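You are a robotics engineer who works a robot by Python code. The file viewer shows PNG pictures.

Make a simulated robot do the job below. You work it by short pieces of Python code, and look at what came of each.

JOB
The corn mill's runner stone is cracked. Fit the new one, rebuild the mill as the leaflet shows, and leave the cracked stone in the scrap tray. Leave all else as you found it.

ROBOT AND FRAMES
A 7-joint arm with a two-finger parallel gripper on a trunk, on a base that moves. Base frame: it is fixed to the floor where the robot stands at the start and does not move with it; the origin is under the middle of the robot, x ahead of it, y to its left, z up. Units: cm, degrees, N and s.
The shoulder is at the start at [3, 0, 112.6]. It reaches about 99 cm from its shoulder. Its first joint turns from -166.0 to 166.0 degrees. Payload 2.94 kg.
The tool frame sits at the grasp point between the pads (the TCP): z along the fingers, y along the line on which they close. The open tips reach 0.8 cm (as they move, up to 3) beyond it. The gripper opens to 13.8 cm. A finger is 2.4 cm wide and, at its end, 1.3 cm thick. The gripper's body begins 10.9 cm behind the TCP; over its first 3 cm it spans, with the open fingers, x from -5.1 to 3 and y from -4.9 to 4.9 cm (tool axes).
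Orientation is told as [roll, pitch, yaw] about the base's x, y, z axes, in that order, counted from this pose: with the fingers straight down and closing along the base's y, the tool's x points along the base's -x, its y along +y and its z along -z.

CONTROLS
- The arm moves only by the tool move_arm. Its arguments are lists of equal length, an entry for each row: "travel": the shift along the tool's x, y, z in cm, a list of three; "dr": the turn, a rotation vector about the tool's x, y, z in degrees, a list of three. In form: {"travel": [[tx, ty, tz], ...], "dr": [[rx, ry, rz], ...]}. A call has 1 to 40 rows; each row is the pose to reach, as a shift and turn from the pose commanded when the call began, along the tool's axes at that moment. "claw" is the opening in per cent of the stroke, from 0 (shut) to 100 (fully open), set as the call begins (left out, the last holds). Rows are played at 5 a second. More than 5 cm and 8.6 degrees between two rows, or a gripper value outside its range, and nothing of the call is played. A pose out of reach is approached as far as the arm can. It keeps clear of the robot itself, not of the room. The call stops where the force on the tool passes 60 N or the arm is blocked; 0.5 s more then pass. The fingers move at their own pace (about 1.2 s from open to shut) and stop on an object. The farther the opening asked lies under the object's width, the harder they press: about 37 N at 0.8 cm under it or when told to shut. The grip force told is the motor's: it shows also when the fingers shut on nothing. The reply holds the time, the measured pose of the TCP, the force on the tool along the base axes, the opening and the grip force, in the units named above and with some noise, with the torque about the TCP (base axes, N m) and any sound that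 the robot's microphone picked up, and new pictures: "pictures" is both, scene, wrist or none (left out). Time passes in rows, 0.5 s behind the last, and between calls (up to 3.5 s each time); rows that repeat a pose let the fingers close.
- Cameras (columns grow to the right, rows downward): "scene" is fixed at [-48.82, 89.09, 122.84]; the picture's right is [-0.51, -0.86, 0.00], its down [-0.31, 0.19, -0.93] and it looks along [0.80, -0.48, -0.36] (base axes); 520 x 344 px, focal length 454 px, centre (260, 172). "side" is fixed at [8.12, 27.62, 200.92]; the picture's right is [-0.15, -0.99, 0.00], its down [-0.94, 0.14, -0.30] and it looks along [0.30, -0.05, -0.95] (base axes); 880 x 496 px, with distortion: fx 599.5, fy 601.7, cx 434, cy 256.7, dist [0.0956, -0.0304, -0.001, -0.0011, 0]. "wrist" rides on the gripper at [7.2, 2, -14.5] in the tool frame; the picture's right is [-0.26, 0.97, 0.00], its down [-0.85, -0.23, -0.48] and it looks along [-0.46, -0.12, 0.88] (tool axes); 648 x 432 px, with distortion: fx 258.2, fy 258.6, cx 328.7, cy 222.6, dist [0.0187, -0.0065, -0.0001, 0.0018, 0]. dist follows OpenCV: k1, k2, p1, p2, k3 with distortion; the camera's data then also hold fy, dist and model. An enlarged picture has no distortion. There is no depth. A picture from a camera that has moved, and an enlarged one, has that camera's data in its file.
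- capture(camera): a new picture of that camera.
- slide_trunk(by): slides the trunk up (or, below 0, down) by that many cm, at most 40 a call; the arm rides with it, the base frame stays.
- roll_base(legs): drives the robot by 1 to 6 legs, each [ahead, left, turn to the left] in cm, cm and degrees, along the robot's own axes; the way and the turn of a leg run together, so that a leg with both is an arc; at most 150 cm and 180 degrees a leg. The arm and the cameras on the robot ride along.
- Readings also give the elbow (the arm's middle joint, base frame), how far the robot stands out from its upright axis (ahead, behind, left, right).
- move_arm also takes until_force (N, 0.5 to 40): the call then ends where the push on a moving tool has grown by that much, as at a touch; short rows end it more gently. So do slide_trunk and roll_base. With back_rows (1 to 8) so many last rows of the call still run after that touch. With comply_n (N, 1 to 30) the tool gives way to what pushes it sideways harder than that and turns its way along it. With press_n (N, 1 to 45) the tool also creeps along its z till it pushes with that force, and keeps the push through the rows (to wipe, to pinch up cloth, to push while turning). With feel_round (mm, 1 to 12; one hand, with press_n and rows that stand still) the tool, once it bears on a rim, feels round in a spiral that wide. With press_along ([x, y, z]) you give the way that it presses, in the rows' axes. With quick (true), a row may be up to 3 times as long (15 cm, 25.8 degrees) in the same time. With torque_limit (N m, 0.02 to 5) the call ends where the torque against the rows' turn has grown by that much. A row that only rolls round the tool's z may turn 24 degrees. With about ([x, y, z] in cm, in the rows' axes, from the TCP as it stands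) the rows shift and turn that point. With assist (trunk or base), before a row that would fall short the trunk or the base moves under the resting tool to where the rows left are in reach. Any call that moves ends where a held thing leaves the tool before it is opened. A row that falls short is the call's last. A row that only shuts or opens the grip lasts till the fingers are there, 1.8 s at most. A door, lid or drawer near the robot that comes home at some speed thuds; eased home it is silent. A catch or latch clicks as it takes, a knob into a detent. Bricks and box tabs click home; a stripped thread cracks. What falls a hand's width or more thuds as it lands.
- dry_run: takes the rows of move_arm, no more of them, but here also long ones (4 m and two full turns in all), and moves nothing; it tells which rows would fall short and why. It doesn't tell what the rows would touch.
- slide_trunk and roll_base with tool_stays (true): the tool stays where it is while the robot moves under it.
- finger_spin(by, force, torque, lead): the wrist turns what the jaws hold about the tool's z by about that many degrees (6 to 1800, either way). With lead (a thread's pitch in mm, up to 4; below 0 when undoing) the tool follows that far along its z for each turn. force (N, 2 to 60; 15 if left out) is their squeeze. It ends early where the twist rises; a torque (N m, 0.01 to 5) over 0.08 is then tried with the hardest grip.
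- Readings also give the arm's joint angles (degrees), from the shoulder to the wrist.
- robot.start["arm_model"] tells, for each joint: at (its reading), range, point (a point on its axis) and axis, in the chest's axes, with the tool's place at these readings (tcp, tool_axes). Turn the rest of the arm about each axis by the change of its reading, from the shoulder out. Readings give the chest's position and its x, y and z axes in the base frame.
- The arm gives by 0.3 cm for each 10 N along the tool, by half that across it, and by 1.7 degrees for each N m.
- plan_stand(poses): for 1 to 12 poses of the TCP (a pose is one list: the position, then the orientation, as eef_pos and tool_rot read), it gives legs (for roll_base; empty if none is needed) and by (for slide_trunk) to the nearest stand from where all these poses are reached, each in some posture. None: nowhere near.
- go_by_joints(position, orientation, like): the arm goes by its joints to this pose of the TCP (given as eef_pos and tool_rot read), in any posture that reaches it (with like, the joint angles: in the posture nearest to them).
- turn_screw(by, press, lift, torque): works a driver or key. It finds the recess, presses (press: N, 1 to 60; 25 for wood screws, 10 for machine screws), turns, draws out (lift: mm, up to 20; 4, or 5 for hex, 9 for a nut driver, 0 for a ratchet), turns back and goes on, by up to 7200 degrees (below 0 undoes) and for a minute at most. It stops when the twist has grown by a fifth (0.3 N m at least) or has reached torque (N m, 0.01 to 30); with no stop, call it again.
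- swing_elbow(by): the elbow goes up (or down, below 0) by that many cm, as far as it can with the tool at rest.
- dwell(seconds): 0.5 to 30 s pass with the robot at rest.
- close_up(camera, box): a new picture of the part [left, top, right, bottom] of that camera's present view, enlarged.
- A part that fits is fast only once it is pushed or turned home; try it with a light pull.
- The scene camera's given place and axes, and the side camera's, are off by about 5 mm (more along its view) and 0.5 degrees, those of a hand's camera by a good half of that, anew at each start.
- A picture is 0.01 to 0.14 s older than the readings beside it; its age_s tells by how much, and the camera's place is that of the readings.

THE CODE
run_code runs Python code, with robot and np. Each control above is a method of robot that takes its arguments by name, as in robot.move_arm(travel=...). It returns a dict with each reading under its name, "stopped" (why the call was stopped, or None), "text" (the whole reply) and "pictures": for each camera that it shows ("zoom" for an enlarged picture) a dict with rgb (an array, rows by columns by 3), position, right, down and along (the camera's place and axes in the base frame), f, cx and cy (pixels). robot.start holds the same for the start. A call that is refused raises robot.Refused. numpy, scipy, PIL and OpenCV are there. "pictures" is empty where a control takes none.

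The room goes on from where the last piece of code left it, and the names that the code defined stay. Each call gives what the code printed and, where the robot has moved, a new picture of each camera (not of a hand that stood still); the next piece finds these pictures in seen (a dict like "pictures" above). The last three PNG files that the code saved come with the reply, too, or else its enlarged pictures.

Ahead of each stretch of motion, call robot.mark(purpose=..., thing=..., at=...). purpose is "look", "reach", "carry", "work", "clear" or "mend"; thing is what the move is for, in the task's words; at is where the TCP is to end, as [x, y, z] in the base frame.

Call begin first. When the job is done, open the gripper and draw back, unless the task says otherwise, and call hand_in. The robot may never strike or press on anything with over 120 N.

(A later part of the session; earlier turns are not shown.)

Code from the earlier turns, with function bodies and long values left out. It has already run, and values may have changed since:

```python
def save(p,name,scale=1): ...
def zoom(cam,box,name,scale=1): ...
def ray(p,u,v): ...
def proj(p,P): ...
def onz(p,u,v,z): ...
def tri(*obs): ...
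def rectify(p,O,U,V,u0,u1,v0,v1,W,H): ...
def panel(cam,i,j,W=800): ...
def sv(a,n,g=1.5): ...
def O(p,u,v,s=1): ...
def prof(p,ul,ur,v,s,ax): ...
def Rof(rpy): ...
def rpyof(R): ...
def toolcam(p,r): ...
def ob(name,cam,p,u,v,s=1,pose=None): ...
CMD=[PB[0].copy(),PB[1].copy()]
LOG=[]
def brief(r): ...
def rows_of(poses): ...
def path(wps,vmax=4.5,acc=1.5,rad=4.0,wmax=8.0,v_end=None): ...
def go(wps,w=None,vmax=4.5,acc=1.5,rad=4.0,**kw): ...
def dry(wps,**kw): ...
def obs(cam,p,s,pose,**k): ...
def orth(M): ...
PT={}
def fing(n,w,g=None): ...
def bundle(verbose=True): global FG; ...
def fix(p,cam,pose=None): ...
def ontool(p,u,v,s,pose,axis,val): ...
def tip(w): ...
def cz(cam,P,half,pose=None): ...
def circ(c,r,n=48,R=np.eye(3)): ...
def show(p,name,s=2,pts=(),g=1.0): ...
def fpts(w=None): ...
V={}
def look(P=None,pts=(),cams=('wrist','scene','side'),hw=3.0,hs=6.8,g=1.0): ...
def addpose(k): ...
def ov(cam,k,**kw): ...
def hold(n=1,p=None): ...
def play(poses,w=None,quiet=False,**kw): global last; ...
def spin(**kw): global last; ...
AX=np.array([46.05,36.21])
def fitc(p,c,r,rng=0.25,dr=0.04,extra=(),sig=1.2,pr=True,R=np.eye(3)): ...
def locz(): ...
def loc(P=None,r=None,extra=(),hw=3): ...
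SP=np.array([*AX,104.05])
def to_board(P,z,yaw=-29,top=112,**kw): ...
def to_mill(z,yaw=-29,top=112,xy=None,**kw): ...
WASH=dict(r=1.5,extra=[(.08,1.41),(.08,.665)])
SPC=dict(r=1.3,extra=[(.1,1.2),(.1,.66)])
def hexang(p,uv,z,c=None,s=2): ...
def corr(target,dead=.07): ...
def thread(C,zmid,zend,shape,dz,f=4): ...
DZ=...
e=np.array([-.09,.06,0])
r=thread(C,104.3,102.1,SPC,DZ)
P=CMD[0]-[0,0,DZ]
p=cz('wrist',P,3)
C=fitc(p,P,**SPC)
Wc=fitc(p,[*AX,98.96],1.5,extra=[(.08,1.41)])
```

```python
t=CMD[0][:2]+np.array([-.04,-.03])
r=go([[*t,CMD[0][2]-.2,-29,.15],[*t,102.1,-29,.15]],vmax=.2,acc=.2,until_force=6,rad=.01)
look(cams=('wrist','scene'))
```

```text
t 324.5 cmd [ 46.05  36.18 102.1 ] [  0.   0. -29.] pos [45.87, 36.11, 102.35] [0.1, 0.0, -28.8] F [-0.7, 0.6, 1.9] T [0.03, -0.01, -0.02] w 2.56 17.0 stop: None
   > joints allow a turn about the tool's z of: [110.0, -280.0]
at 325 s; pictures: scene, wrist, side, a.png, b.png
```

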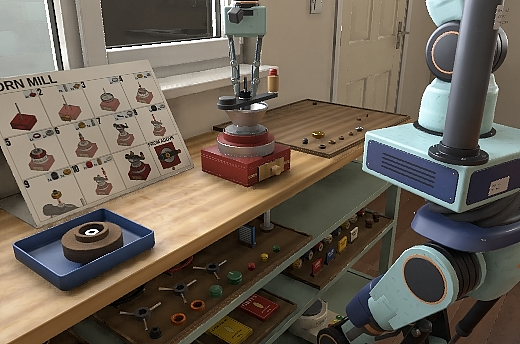

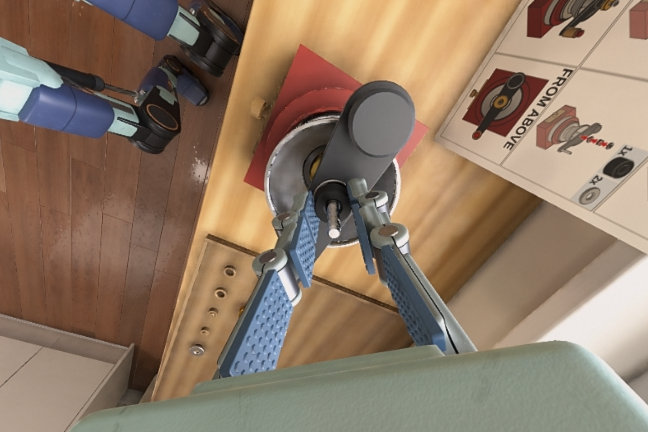

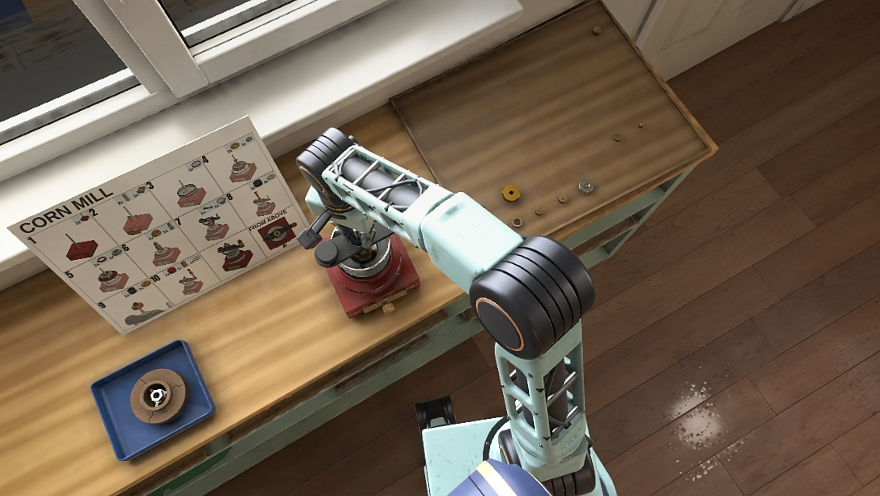

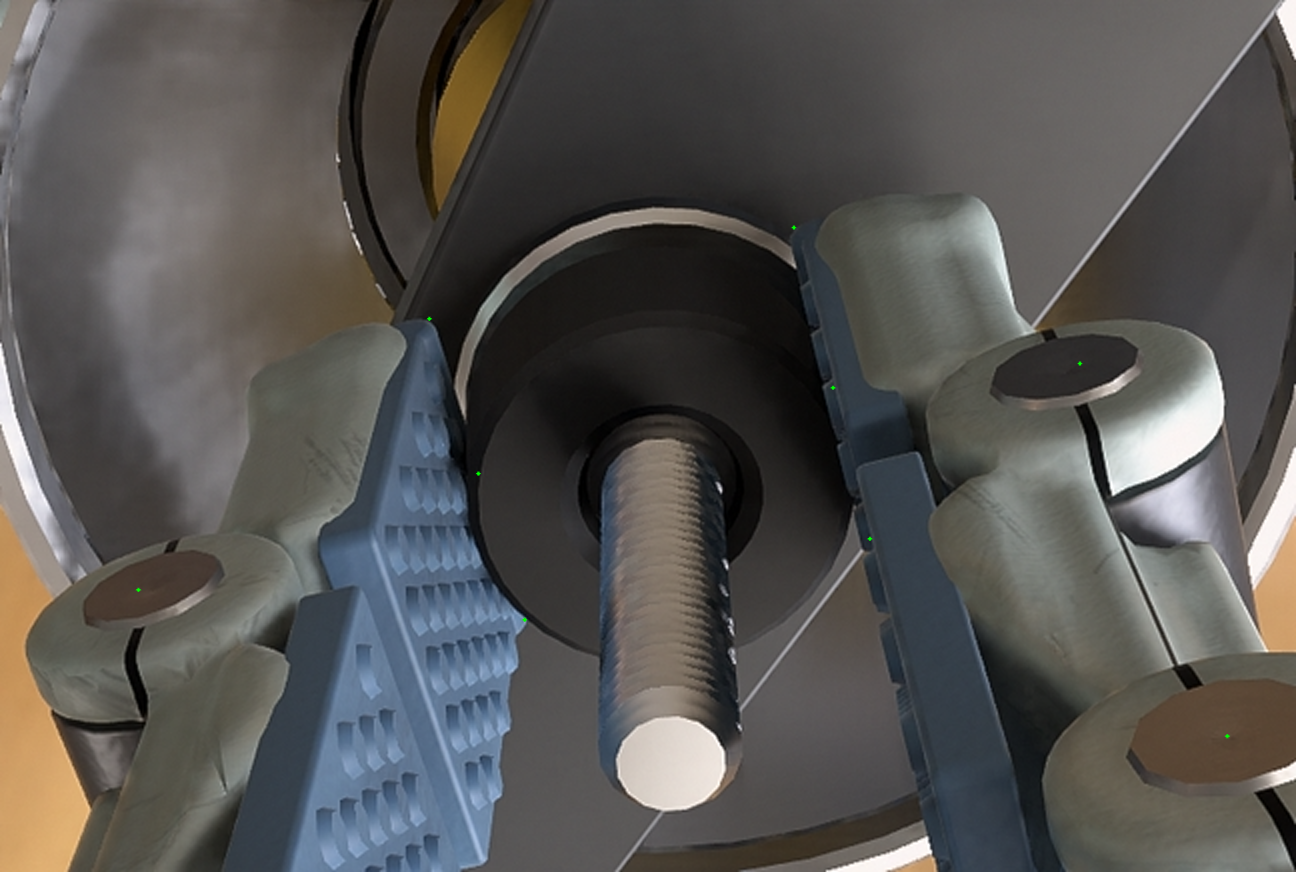

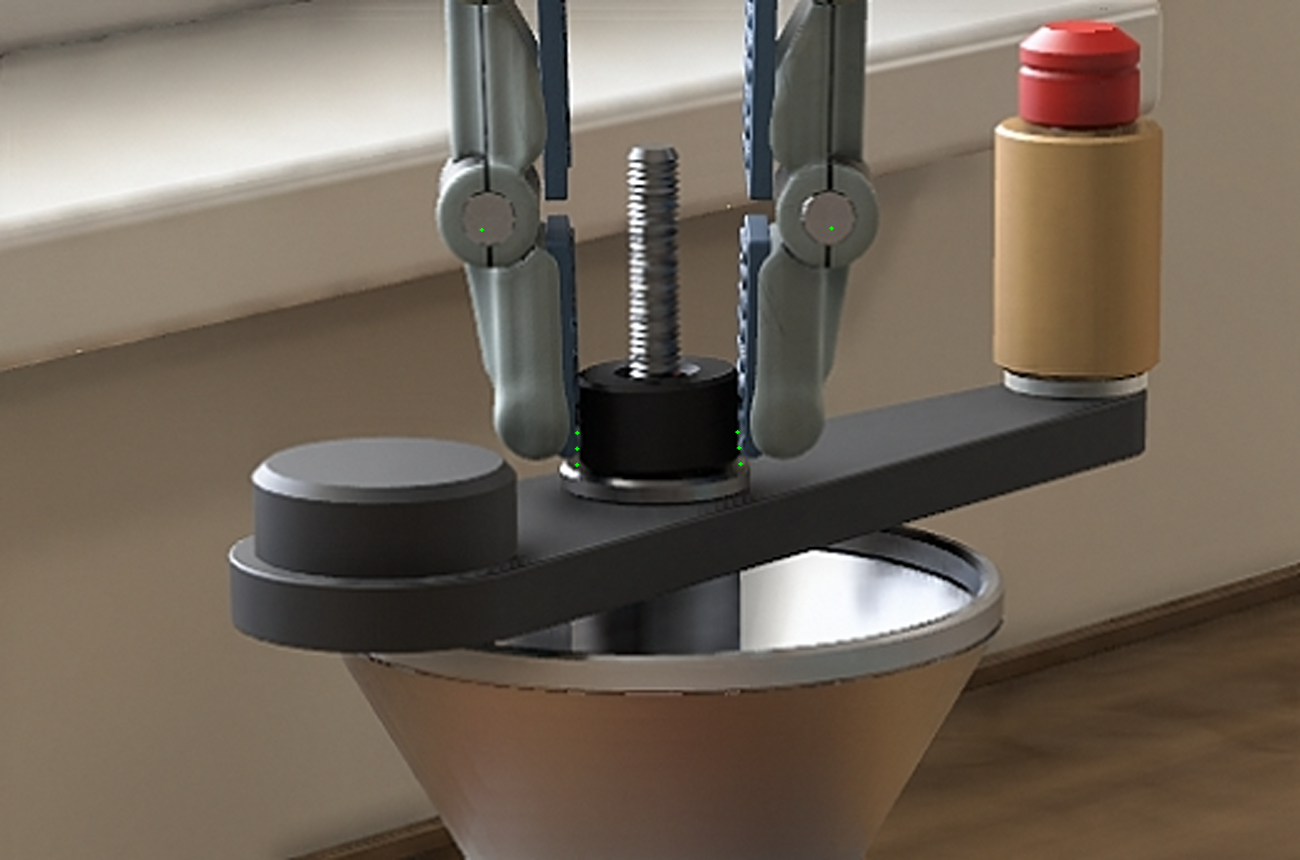

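```python
CMD[0]=CMD[0]+np.array([-.03,-.06,.1])
robot.mark(purpose='clear',thing='black spacer',at=[float(x) for x in CMD[0]])
play(hold(1),w=4.2)
print(PT['p3'])
robot.mark(purpose='reach',thing='upper washer',at=[float(PT['p3'][0]),float(PT['p3'][1]),84.1])
to_board(PT['p3'],86.3)
for l in LOG[-22:]: print(l[0],l[2]['gripper_width'])
loc()
P=np.array([*PT['p3'][:2],82.1])
p=cz('wrist',P,3);Cw=fitc(p,P,**WASH,rng=.35)
show(p,'a.png',2,[fpts(),circ(Cw,1.5,60)])
V['scene']=cz('scene',P+[0,0,1],6.8);show(V['scene'],'b.png',2.5,[fpts(),circ(Cw,1.5,30)])
zoom('scene',[205,62,292,119],'c.png',2.5);
```

```text
t 325.3 cmd [ 46.02  36.12 102.2 ] [  0.   0. -29.] pos [45.93, 36.24, 102.2] [0.1, 0.0, -28.8] F [0.4, 0.4, 0.9] T [0.0, -0.02, 0.01] w 4.2 0.0 stop: None
   > mean force: [0.02, 0.35, 0.73]
   > joints allow a turn about the tool's z of: [110.0, -280.0]
[ 56.77 -12.23  81.89]
t 330.4 cmd [ 56.77 -12.23  86.3 ] [  0.   0. -29.] pos [56.76, -12.23, 86.14] [0.1, 0.0, -28.8] F [-0.5, 0.6, 0.2] T [0.02, 0.0, 0.01] w 4.2 0.0 stop: None
   > joints allow a turn about the tool's z of: [200.0, -210.0]
[34.55 57.65 83.45] 5.57
[34.57 57.7  83.12] 4.66
[34.57 57.7  83.12] 3.98
[ 46.28  35.46 107.8 ] 3.98
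[ 46.29  35.45 102.15] 3.98
[ 46.22  35.56 101.9 ] 3.98
[ 46.25  35.49 100.78] 3.98
[ 46.29  35.51 100.73] 5.21
[52.94 -1.33 84.45] 4.8
[52.91 -1.36 84.41] 2.83
[ 46.05  36.21 107.4 ] 2.83
[ 46.06  36.29 103.8 ] 2.83
[ 46.11  36.19 101.55] 2.83
[ 46.11  36.19 101.63] 4.0
[54.86 -6.79 84.9 ] 4.0
[54.82 -6.87 84.8 ] 2.56
[ 46.05  36.21 107.8 ] 2.56
[ 46.02  36.27 104.3 ] 2.56
[ 46.    36.18 103.17] 2.56
[ 46.05  36.18 102.1 ] 2.56
[ 46.02  36.12 102.2 ] 4.2
[ 56.77 -12.23  86.3 ] 4.2
joints dy,dz [-0.04  0.05  0.06 -0.04] [-0.18 -0.23 -0.22 -0.26]
hand at [ 56.77 -12.23  86.08] shift [ 0.    0.01 -0.22]
fit [ 56.81 -12.22  82.1 ] d [0.04 0.01] r 1.495 score 10.79
at 330 s; pictures: scene, wrist, side, a.png, b.png, c.png
```

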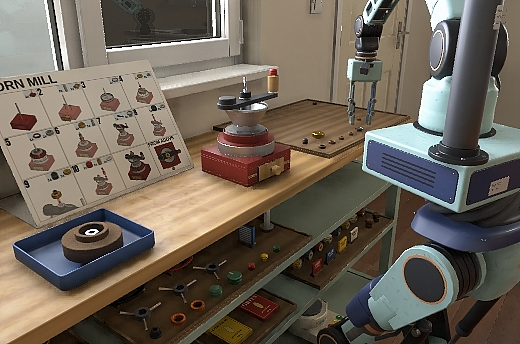

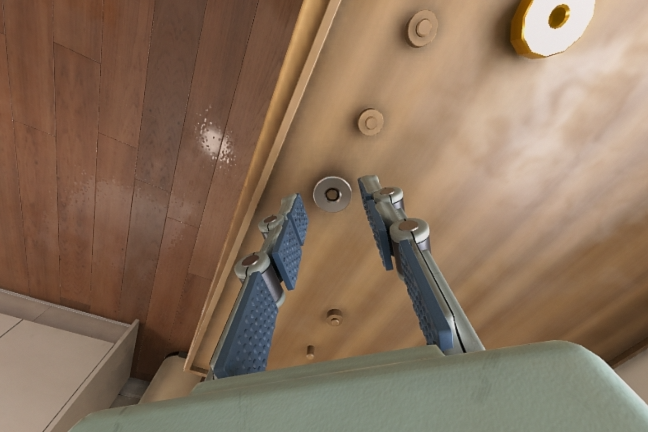

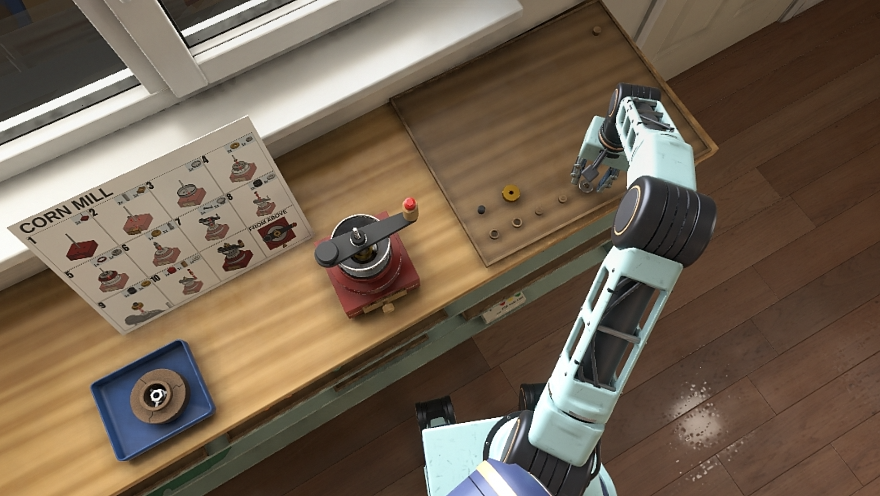

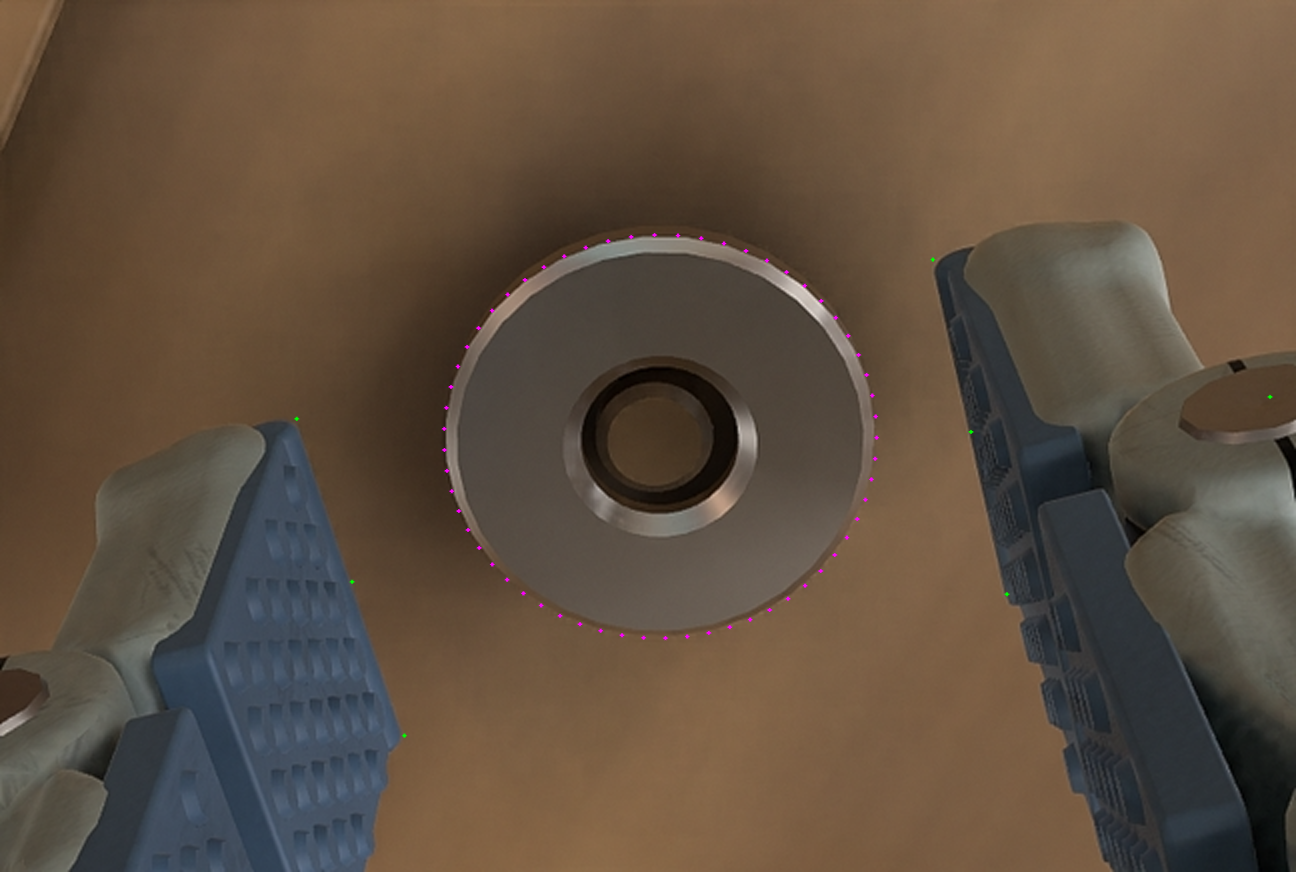

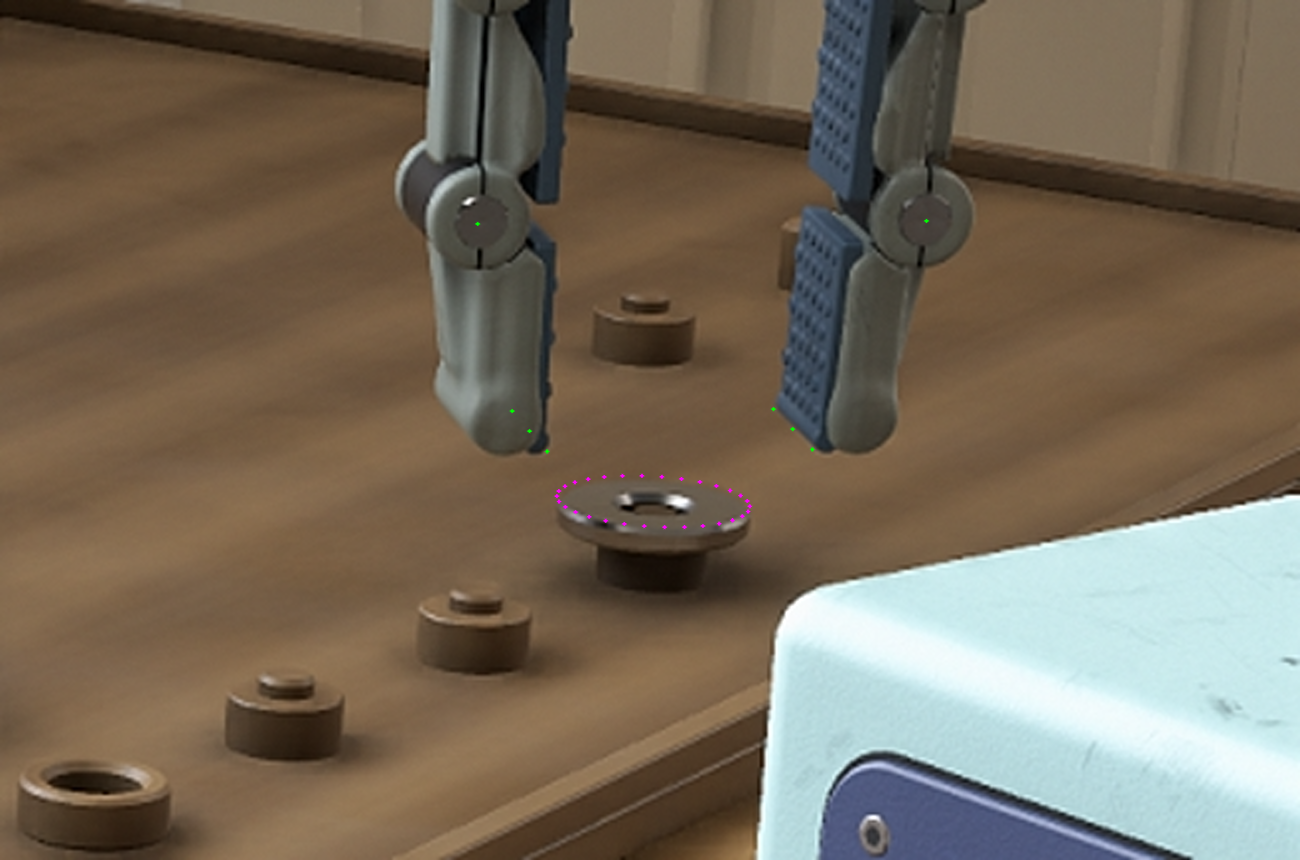

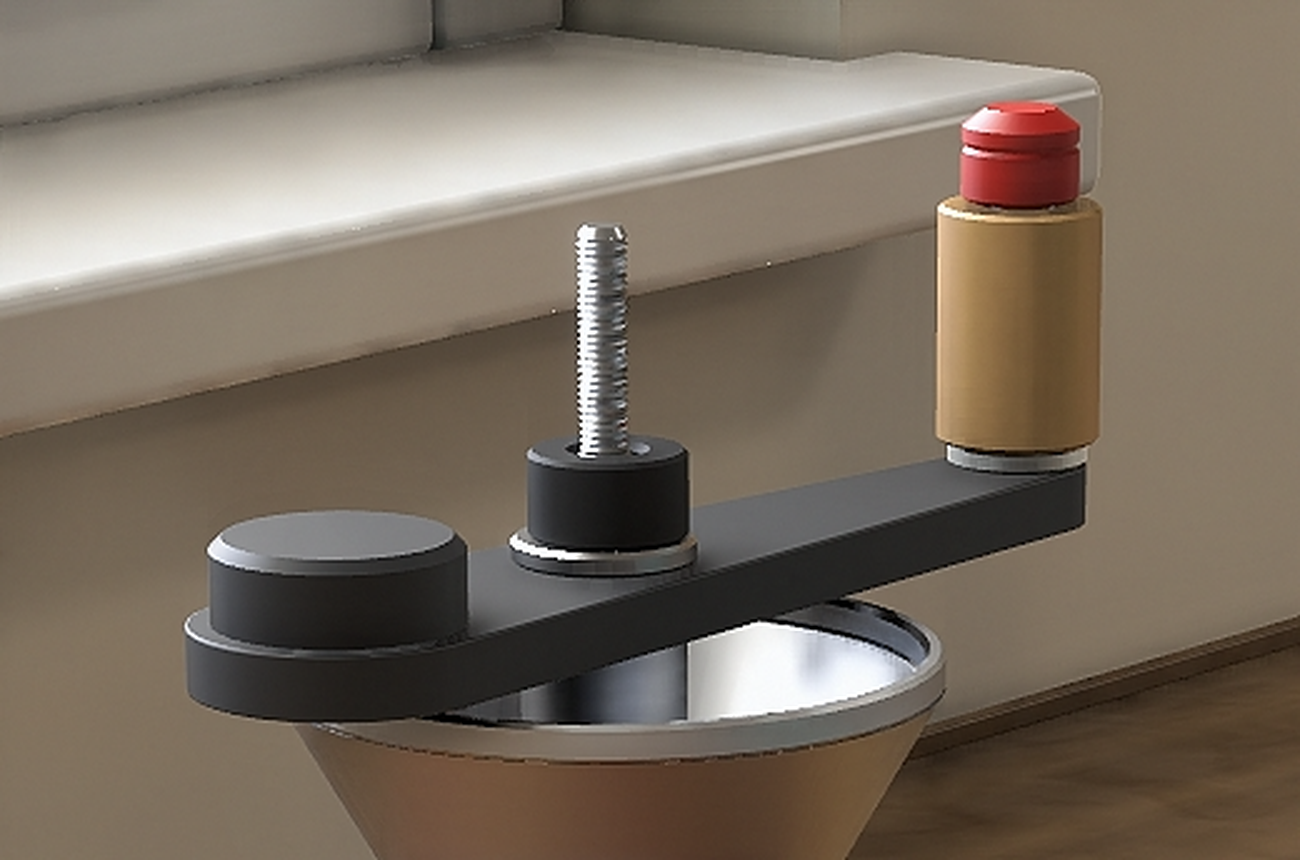

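```python
go([[56.81,-12.22,84.2,-29]],vmax=1.0,acc=.6,rad=.01)
r=play(hold(1),w=2.5)
look(cams=('wrist','scene'))
assert 2.7<r['gripper_width']<3.05 and r['gripper_force']>5
robot.mark(purpose='carry',thing='upper washer',at=[46.05,36.21,103.0])
to_mill(107.1)
loc(SP,.3)
DZ=2.15;P=CMD[0]-[0,0,DZ]
p=cz('wrist',P,3);C=fitc(p,P,**WASH);print('off',C-SP)
S=fitc(p,[*AX,100.42],**SPC)
show(p,'a.png',2,[fpts(),circ(C,1.5,60),circ(SP,.3,20)])
V['scene']=cz('scene',P,6.8);show(V['scene'],'b.png',2.5,[fpts(),circ(C,1.5,30),circ(SP,.3,8)])
V['side']=cz('side',P,7.4);show(V['side'],'c.png',1.5,[fpts(),circ(C,1.5,30),circ(SP,.3,8)])
```

```text
t 331.5 cmd [ 56.81 -12.22  84.2 ] [  0.   0. -29.] pos [56.78, -12.14, 84.19] [0.1, 0.0, -28.8] F [0.1, 0.7, 0.6] T [0.0, -0.01, -0.02] w 4.2 0.1 stop: None
   > joints allow a turn about the tool's z of: [200.0, -210.0]
t 332.4 cmd [ 56.81 -12.22  84.2 ] [  0.   0. -29.] pos [56.83, -12.1, 84.23] [0.1, 0.0, -28.8] F [0.3, 0.0, 0.2] T [0.0, 0.01, 0.01] w 2.94 14.6 stop: None
   > mean force: [0.35, 0.03, -0.18]
   > joints allow a turn about the tool's z of: [200.0, -210.0]
t 337.2 cmd [ 46.05  36.21 107.1 ] [  0.   0. -29.] pos [45.84, 36.19, 107.25] [0.1, 0.1, -28.8] F [0.1, 1.0, 0.2] T [-0.02, -0.01, -0.02] w 2.94 14.3 stop: None
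   > joints allow a turn about the tool's z of: [110.0, -280.0]
joints dy,dz [-0.16 -0.02 -0.06 -0.13] [0.18 0.18 0.15 0.15]
fit [ 46.18  36.1  104.05] d [ 0.13 -0.11] r 0.294 score 4.25
hand at [ 45.87  36.24 107.26] shift [-0.18  0.03  0.16]
fit [ 45.93  36.21 105.11] d [ 0.06 -0.03] r 1.503 score 17.08
off [-0.12  0.    1.06]
fit [ 46.01  36.17 100.42] d [-0.04 -0.04] r 1.307 score 5.24
at 337 s; pictures: scene, wrist, side, a.png, b.png, c.png
```

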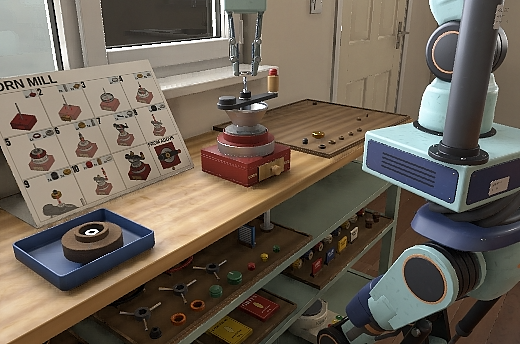

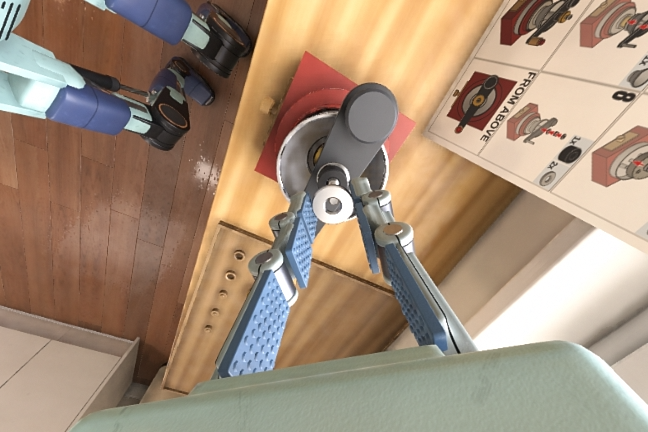

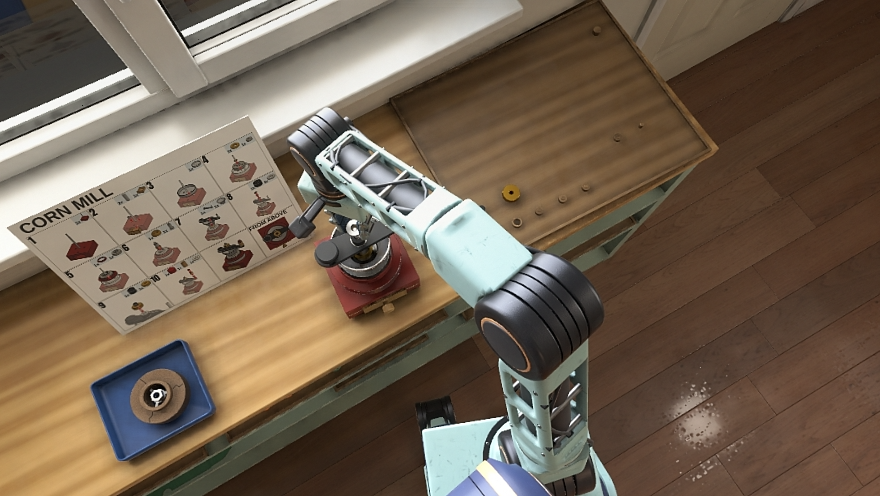

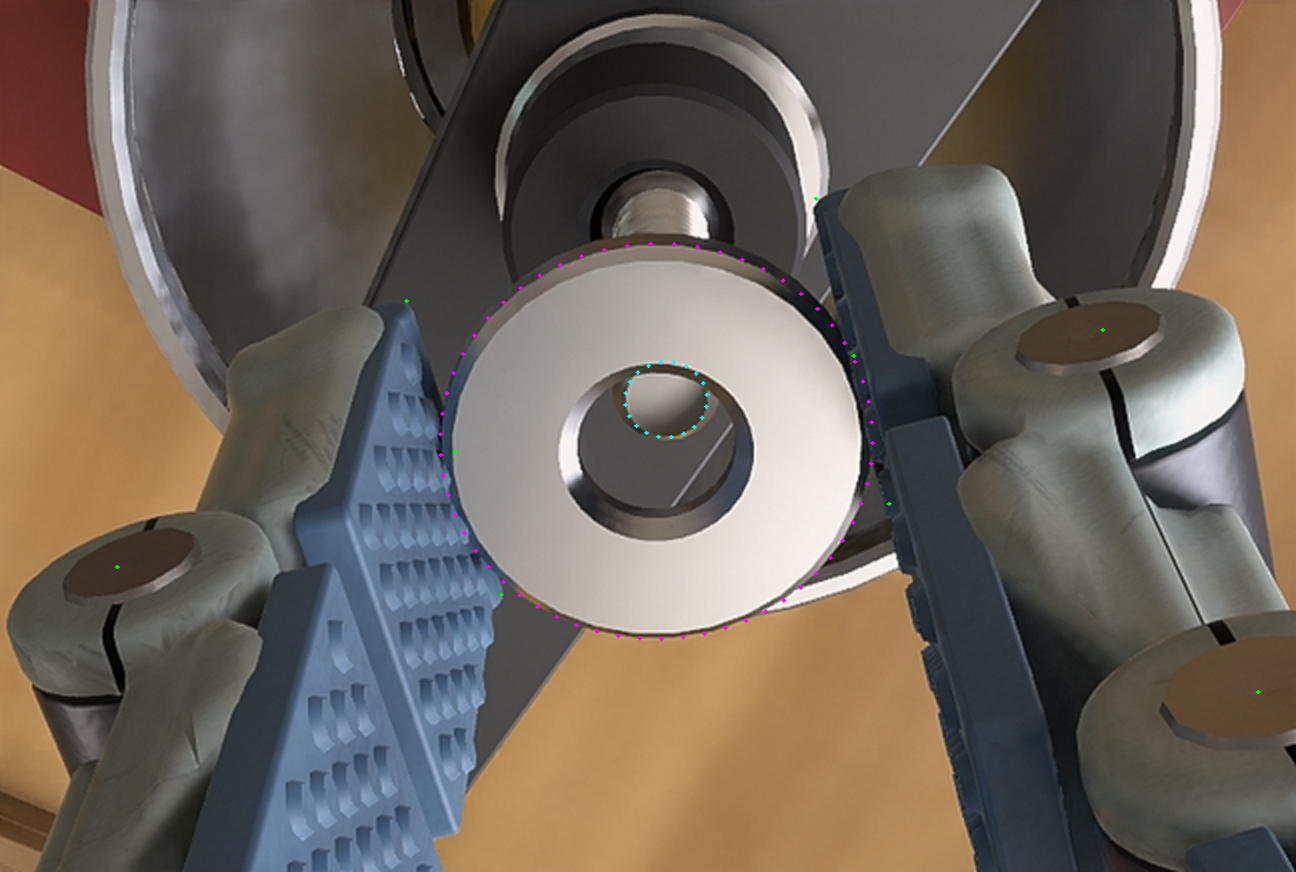

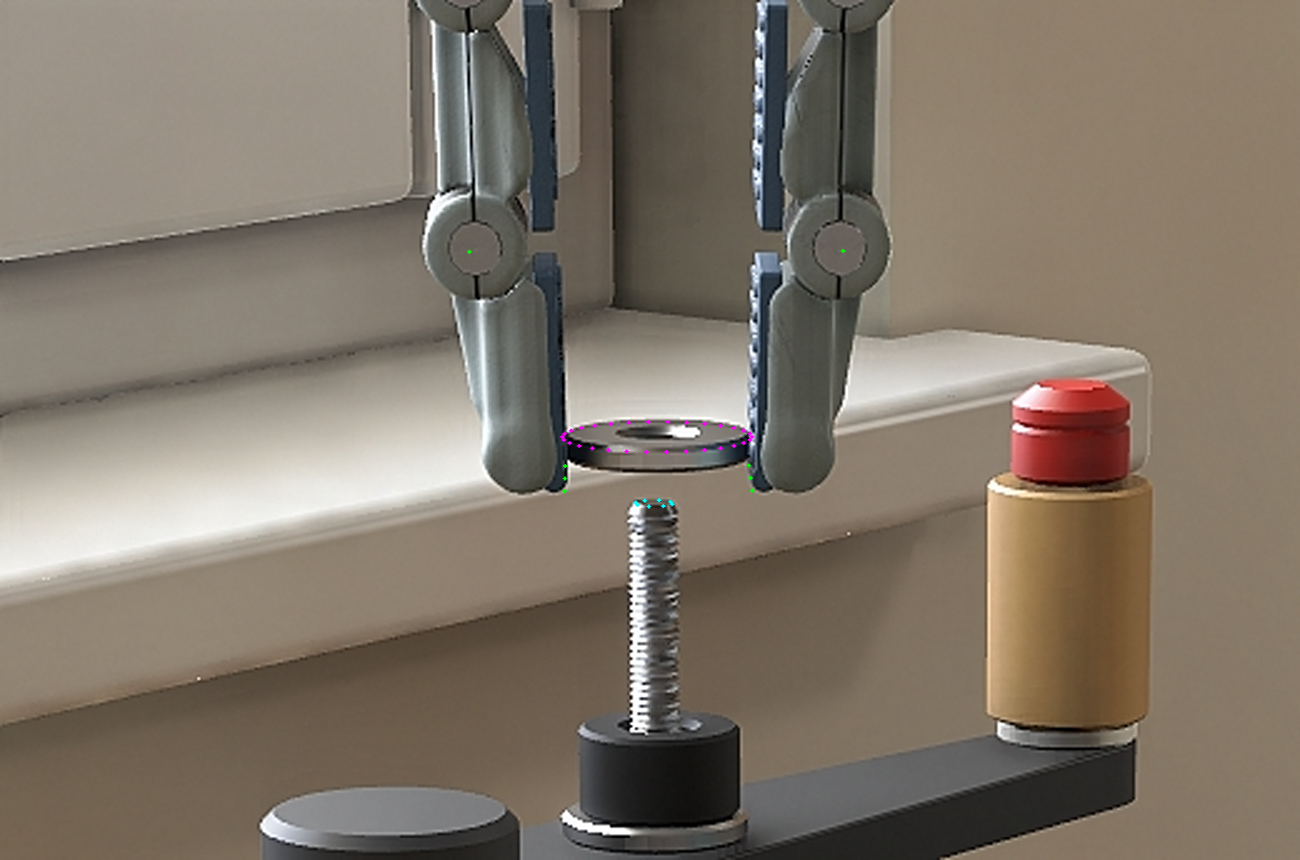

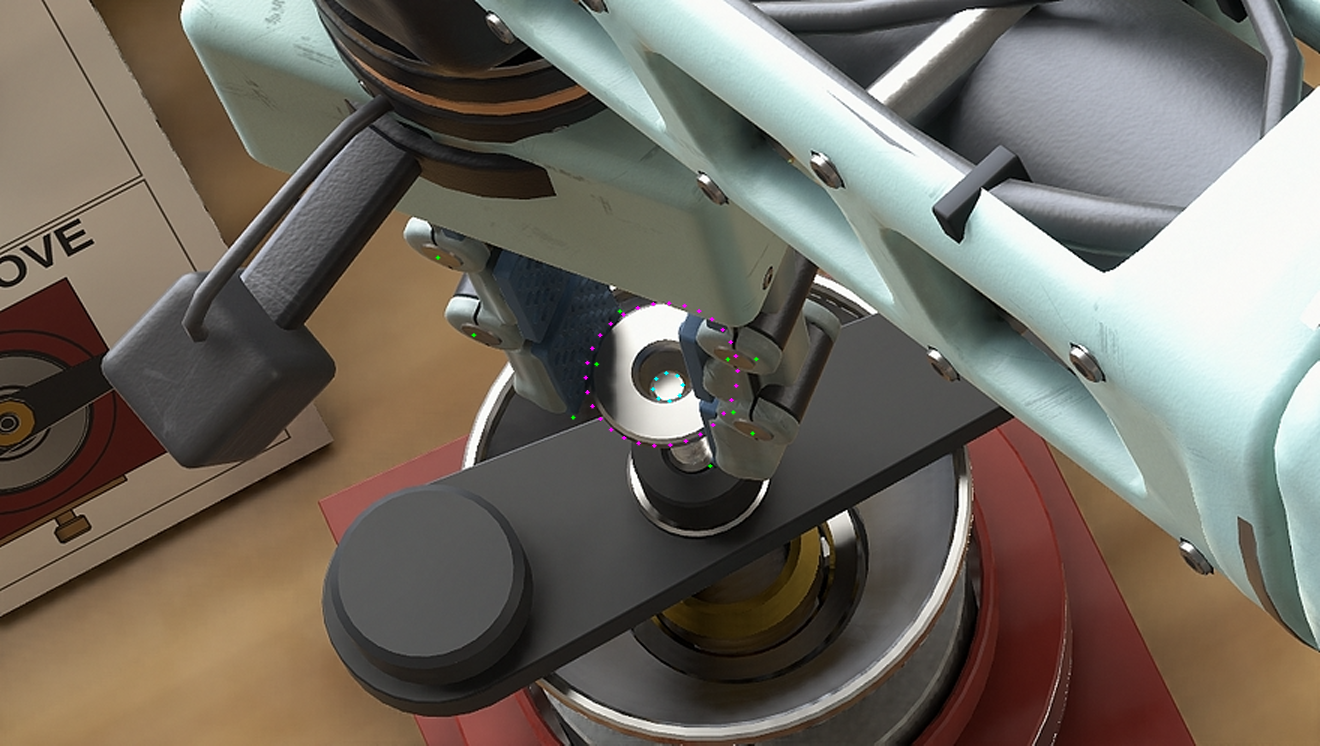

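```python
t=corr(CMD[0][:2]+(SP-C)[:2])
r=go([[*t,CMD[0][2]-.25,-29,.3],[*t,103.4,-29],[*t,102.75,-29,.18]],vmax=.48,acc=.25,until_force=4,rad=.01)
loc(SP,.3);P=CMD[0]-[0,0,DZ]
C=fitc(cz('wrist',P,3),P,**WASH);print('off',C-SP)
look(cams=('wrist','scene'));zoom('scene',[205,62,292,119],'c.png',2.5);
```

```text
t 340.4 cmd [ 45.92  36.24 103.05] [  0.   0. -29.] pos [46.05, 36.24, 103.05] [0.1, 0.0, -28.8] F [-0.6, -0.6, 0.3] T [0.01, 0.01, -0.01] w 2.9 13.6 stop: stopped in row 14: the force on the tool changed by as much as was asked; the commanded pose now lies on the row's line, as far along as the tool got
   > joints allow a turn about the tool's z of: [110.0, -280.0]
   > stopped in row 14: the force on the tool changed by as much as was asked; the commanded pose now lies on the row's line, as far along as the tool got
joints dy,dz [0.04 0.14 0.13 0.03] [ 0.01 -0.   -0.03 -0.04]
fit [ 45.92  36.26 104.05] d [-0.13  0.05] r 0.299 score 7.15
hand at [ 46.09  36.26 103.03] shift [ 0.17  0.02 -0.02]
fit [ 46.15  36.23 100.88] d [ 0.06 -0.02] r 1.502 score 13.18
off [ 0.1   0.02 -3.17]
at 340 s; pictures: scene, wrist, side, a.png, b.png, c.png
```

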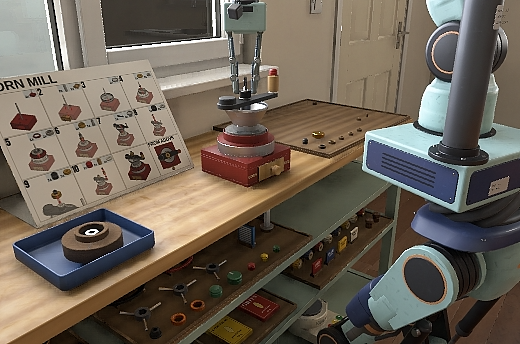

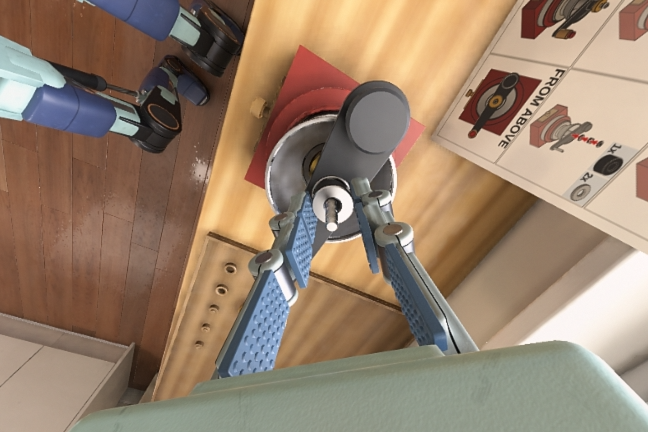

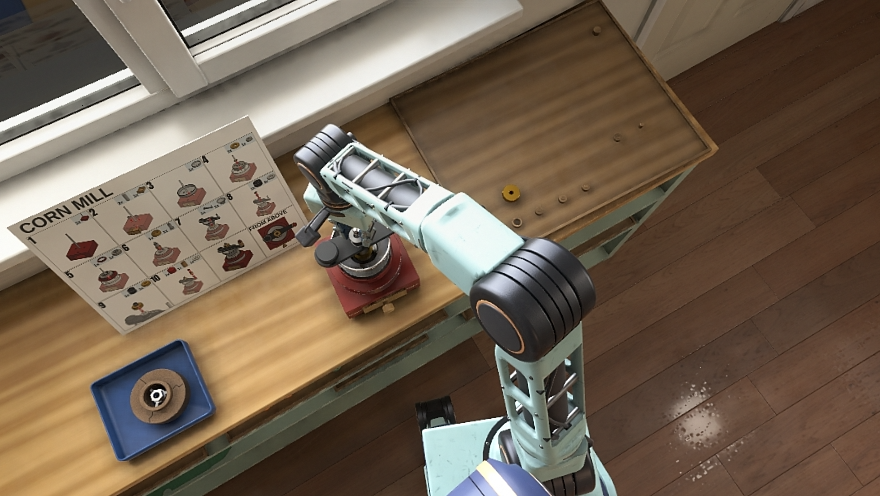

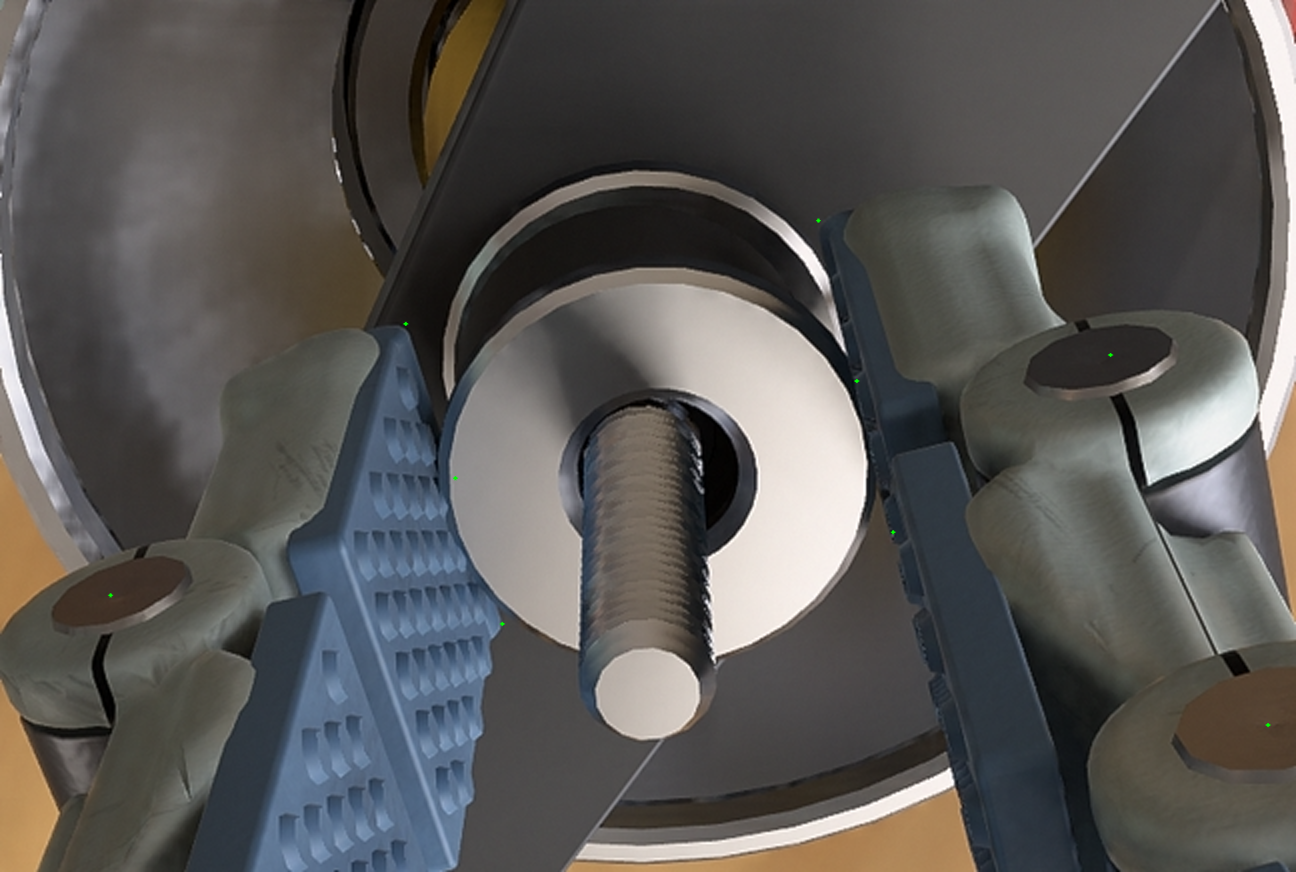

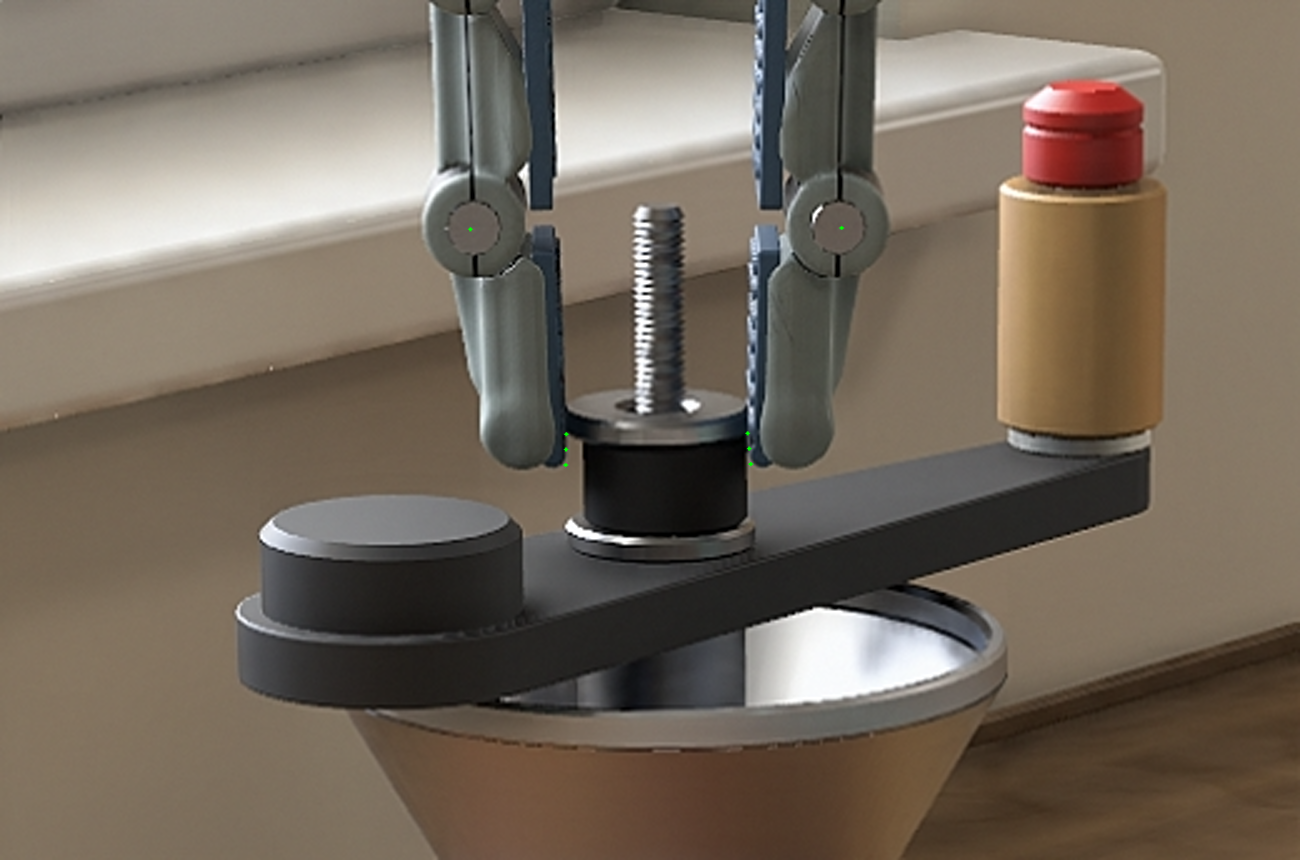

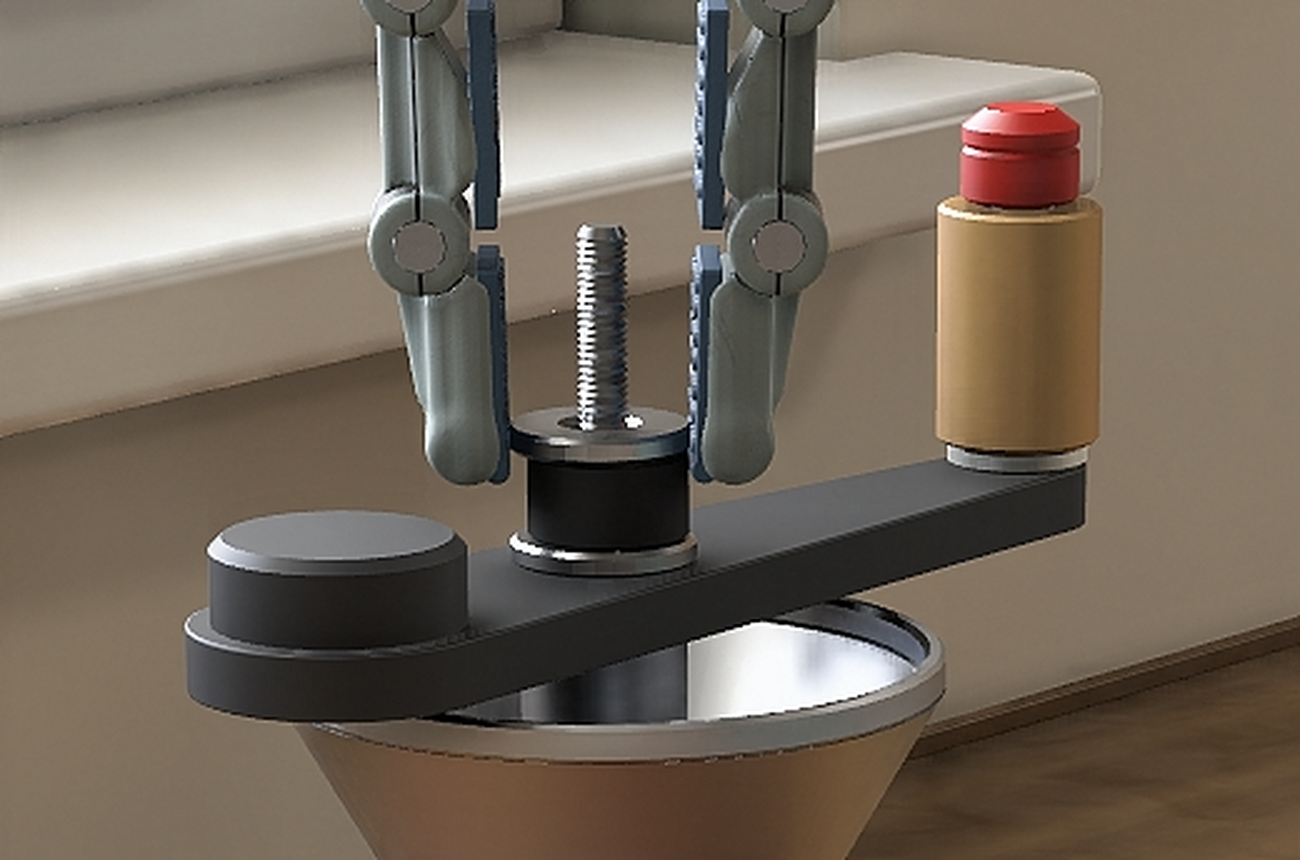

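```python
robot.mark(purpose='clear',thing='upper washer',at=[float(x) for x in CMD[0]])
play(hold(1,CMD[0]+[-.03,0,-.06]),w=4.4)
NP=np.array([57.55,4.05,82.62])
robot.mark(purpose='reach',thing='brass thumb nut',at=[57.55,4.05,84.4])
to_board(NP,86.9,w=5.2)
loc()
p=cz('wrist',NP,3);Cn=fitc(p,NP,.54,rng=.35)
show(p,'a.png',2,[fpts(),circ(Cn,.54,30),circ(Cn-[0,0,.12],1.85,60)])
V['wrist']=p
V['scene']=cz('scene',NP+[0,0,1],6.8);show(V['scene'],'b.png',2.5,[fpts(),circ(Cn,.54,10)])
zoom('scene',[205,62,292,119],'c.png',2.5);
```

```text
t 341.0 cmd [ 46.06  36.26 102.97] [  0.   0. -29.] pos [46.05, 36.24, 102.89] [0.1, 0.0, -28.8] F [-0.2, -0.3, -1.0] T [0.0, 0.01, -0.01] w 4.35 0.0 stop: None
   > joints allow a turn about the tool's z of: [110.0, -280.0]
t 345.5 cmd [57.55  4.05 86.9 ] [  0.   0. -29.] pos [57.6, 3.96, 86.99] [0.1, 0.1, -28.8] F [0.2, -0.4, 0.0] T [0.0, 0.0, 0.01] w 5.15 0.0 stop: None
   > joints allow a turn about the tool's z of: [190.0, -230.0]
joints dy,dz [-0.06 -0.    0.05 -0.08] [ 0.01 -0.01 -0.01 -0.06]
hand at [57.54  4.03 86.88] shift [-0.01 -0.02 -0.02]
fit [57.47  4.11 82.62] d [-0.08  0.06] r 0.547 score 2.47
at 345 s; pictures: scene, wrist, side, a.png, b.png, c.png
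```

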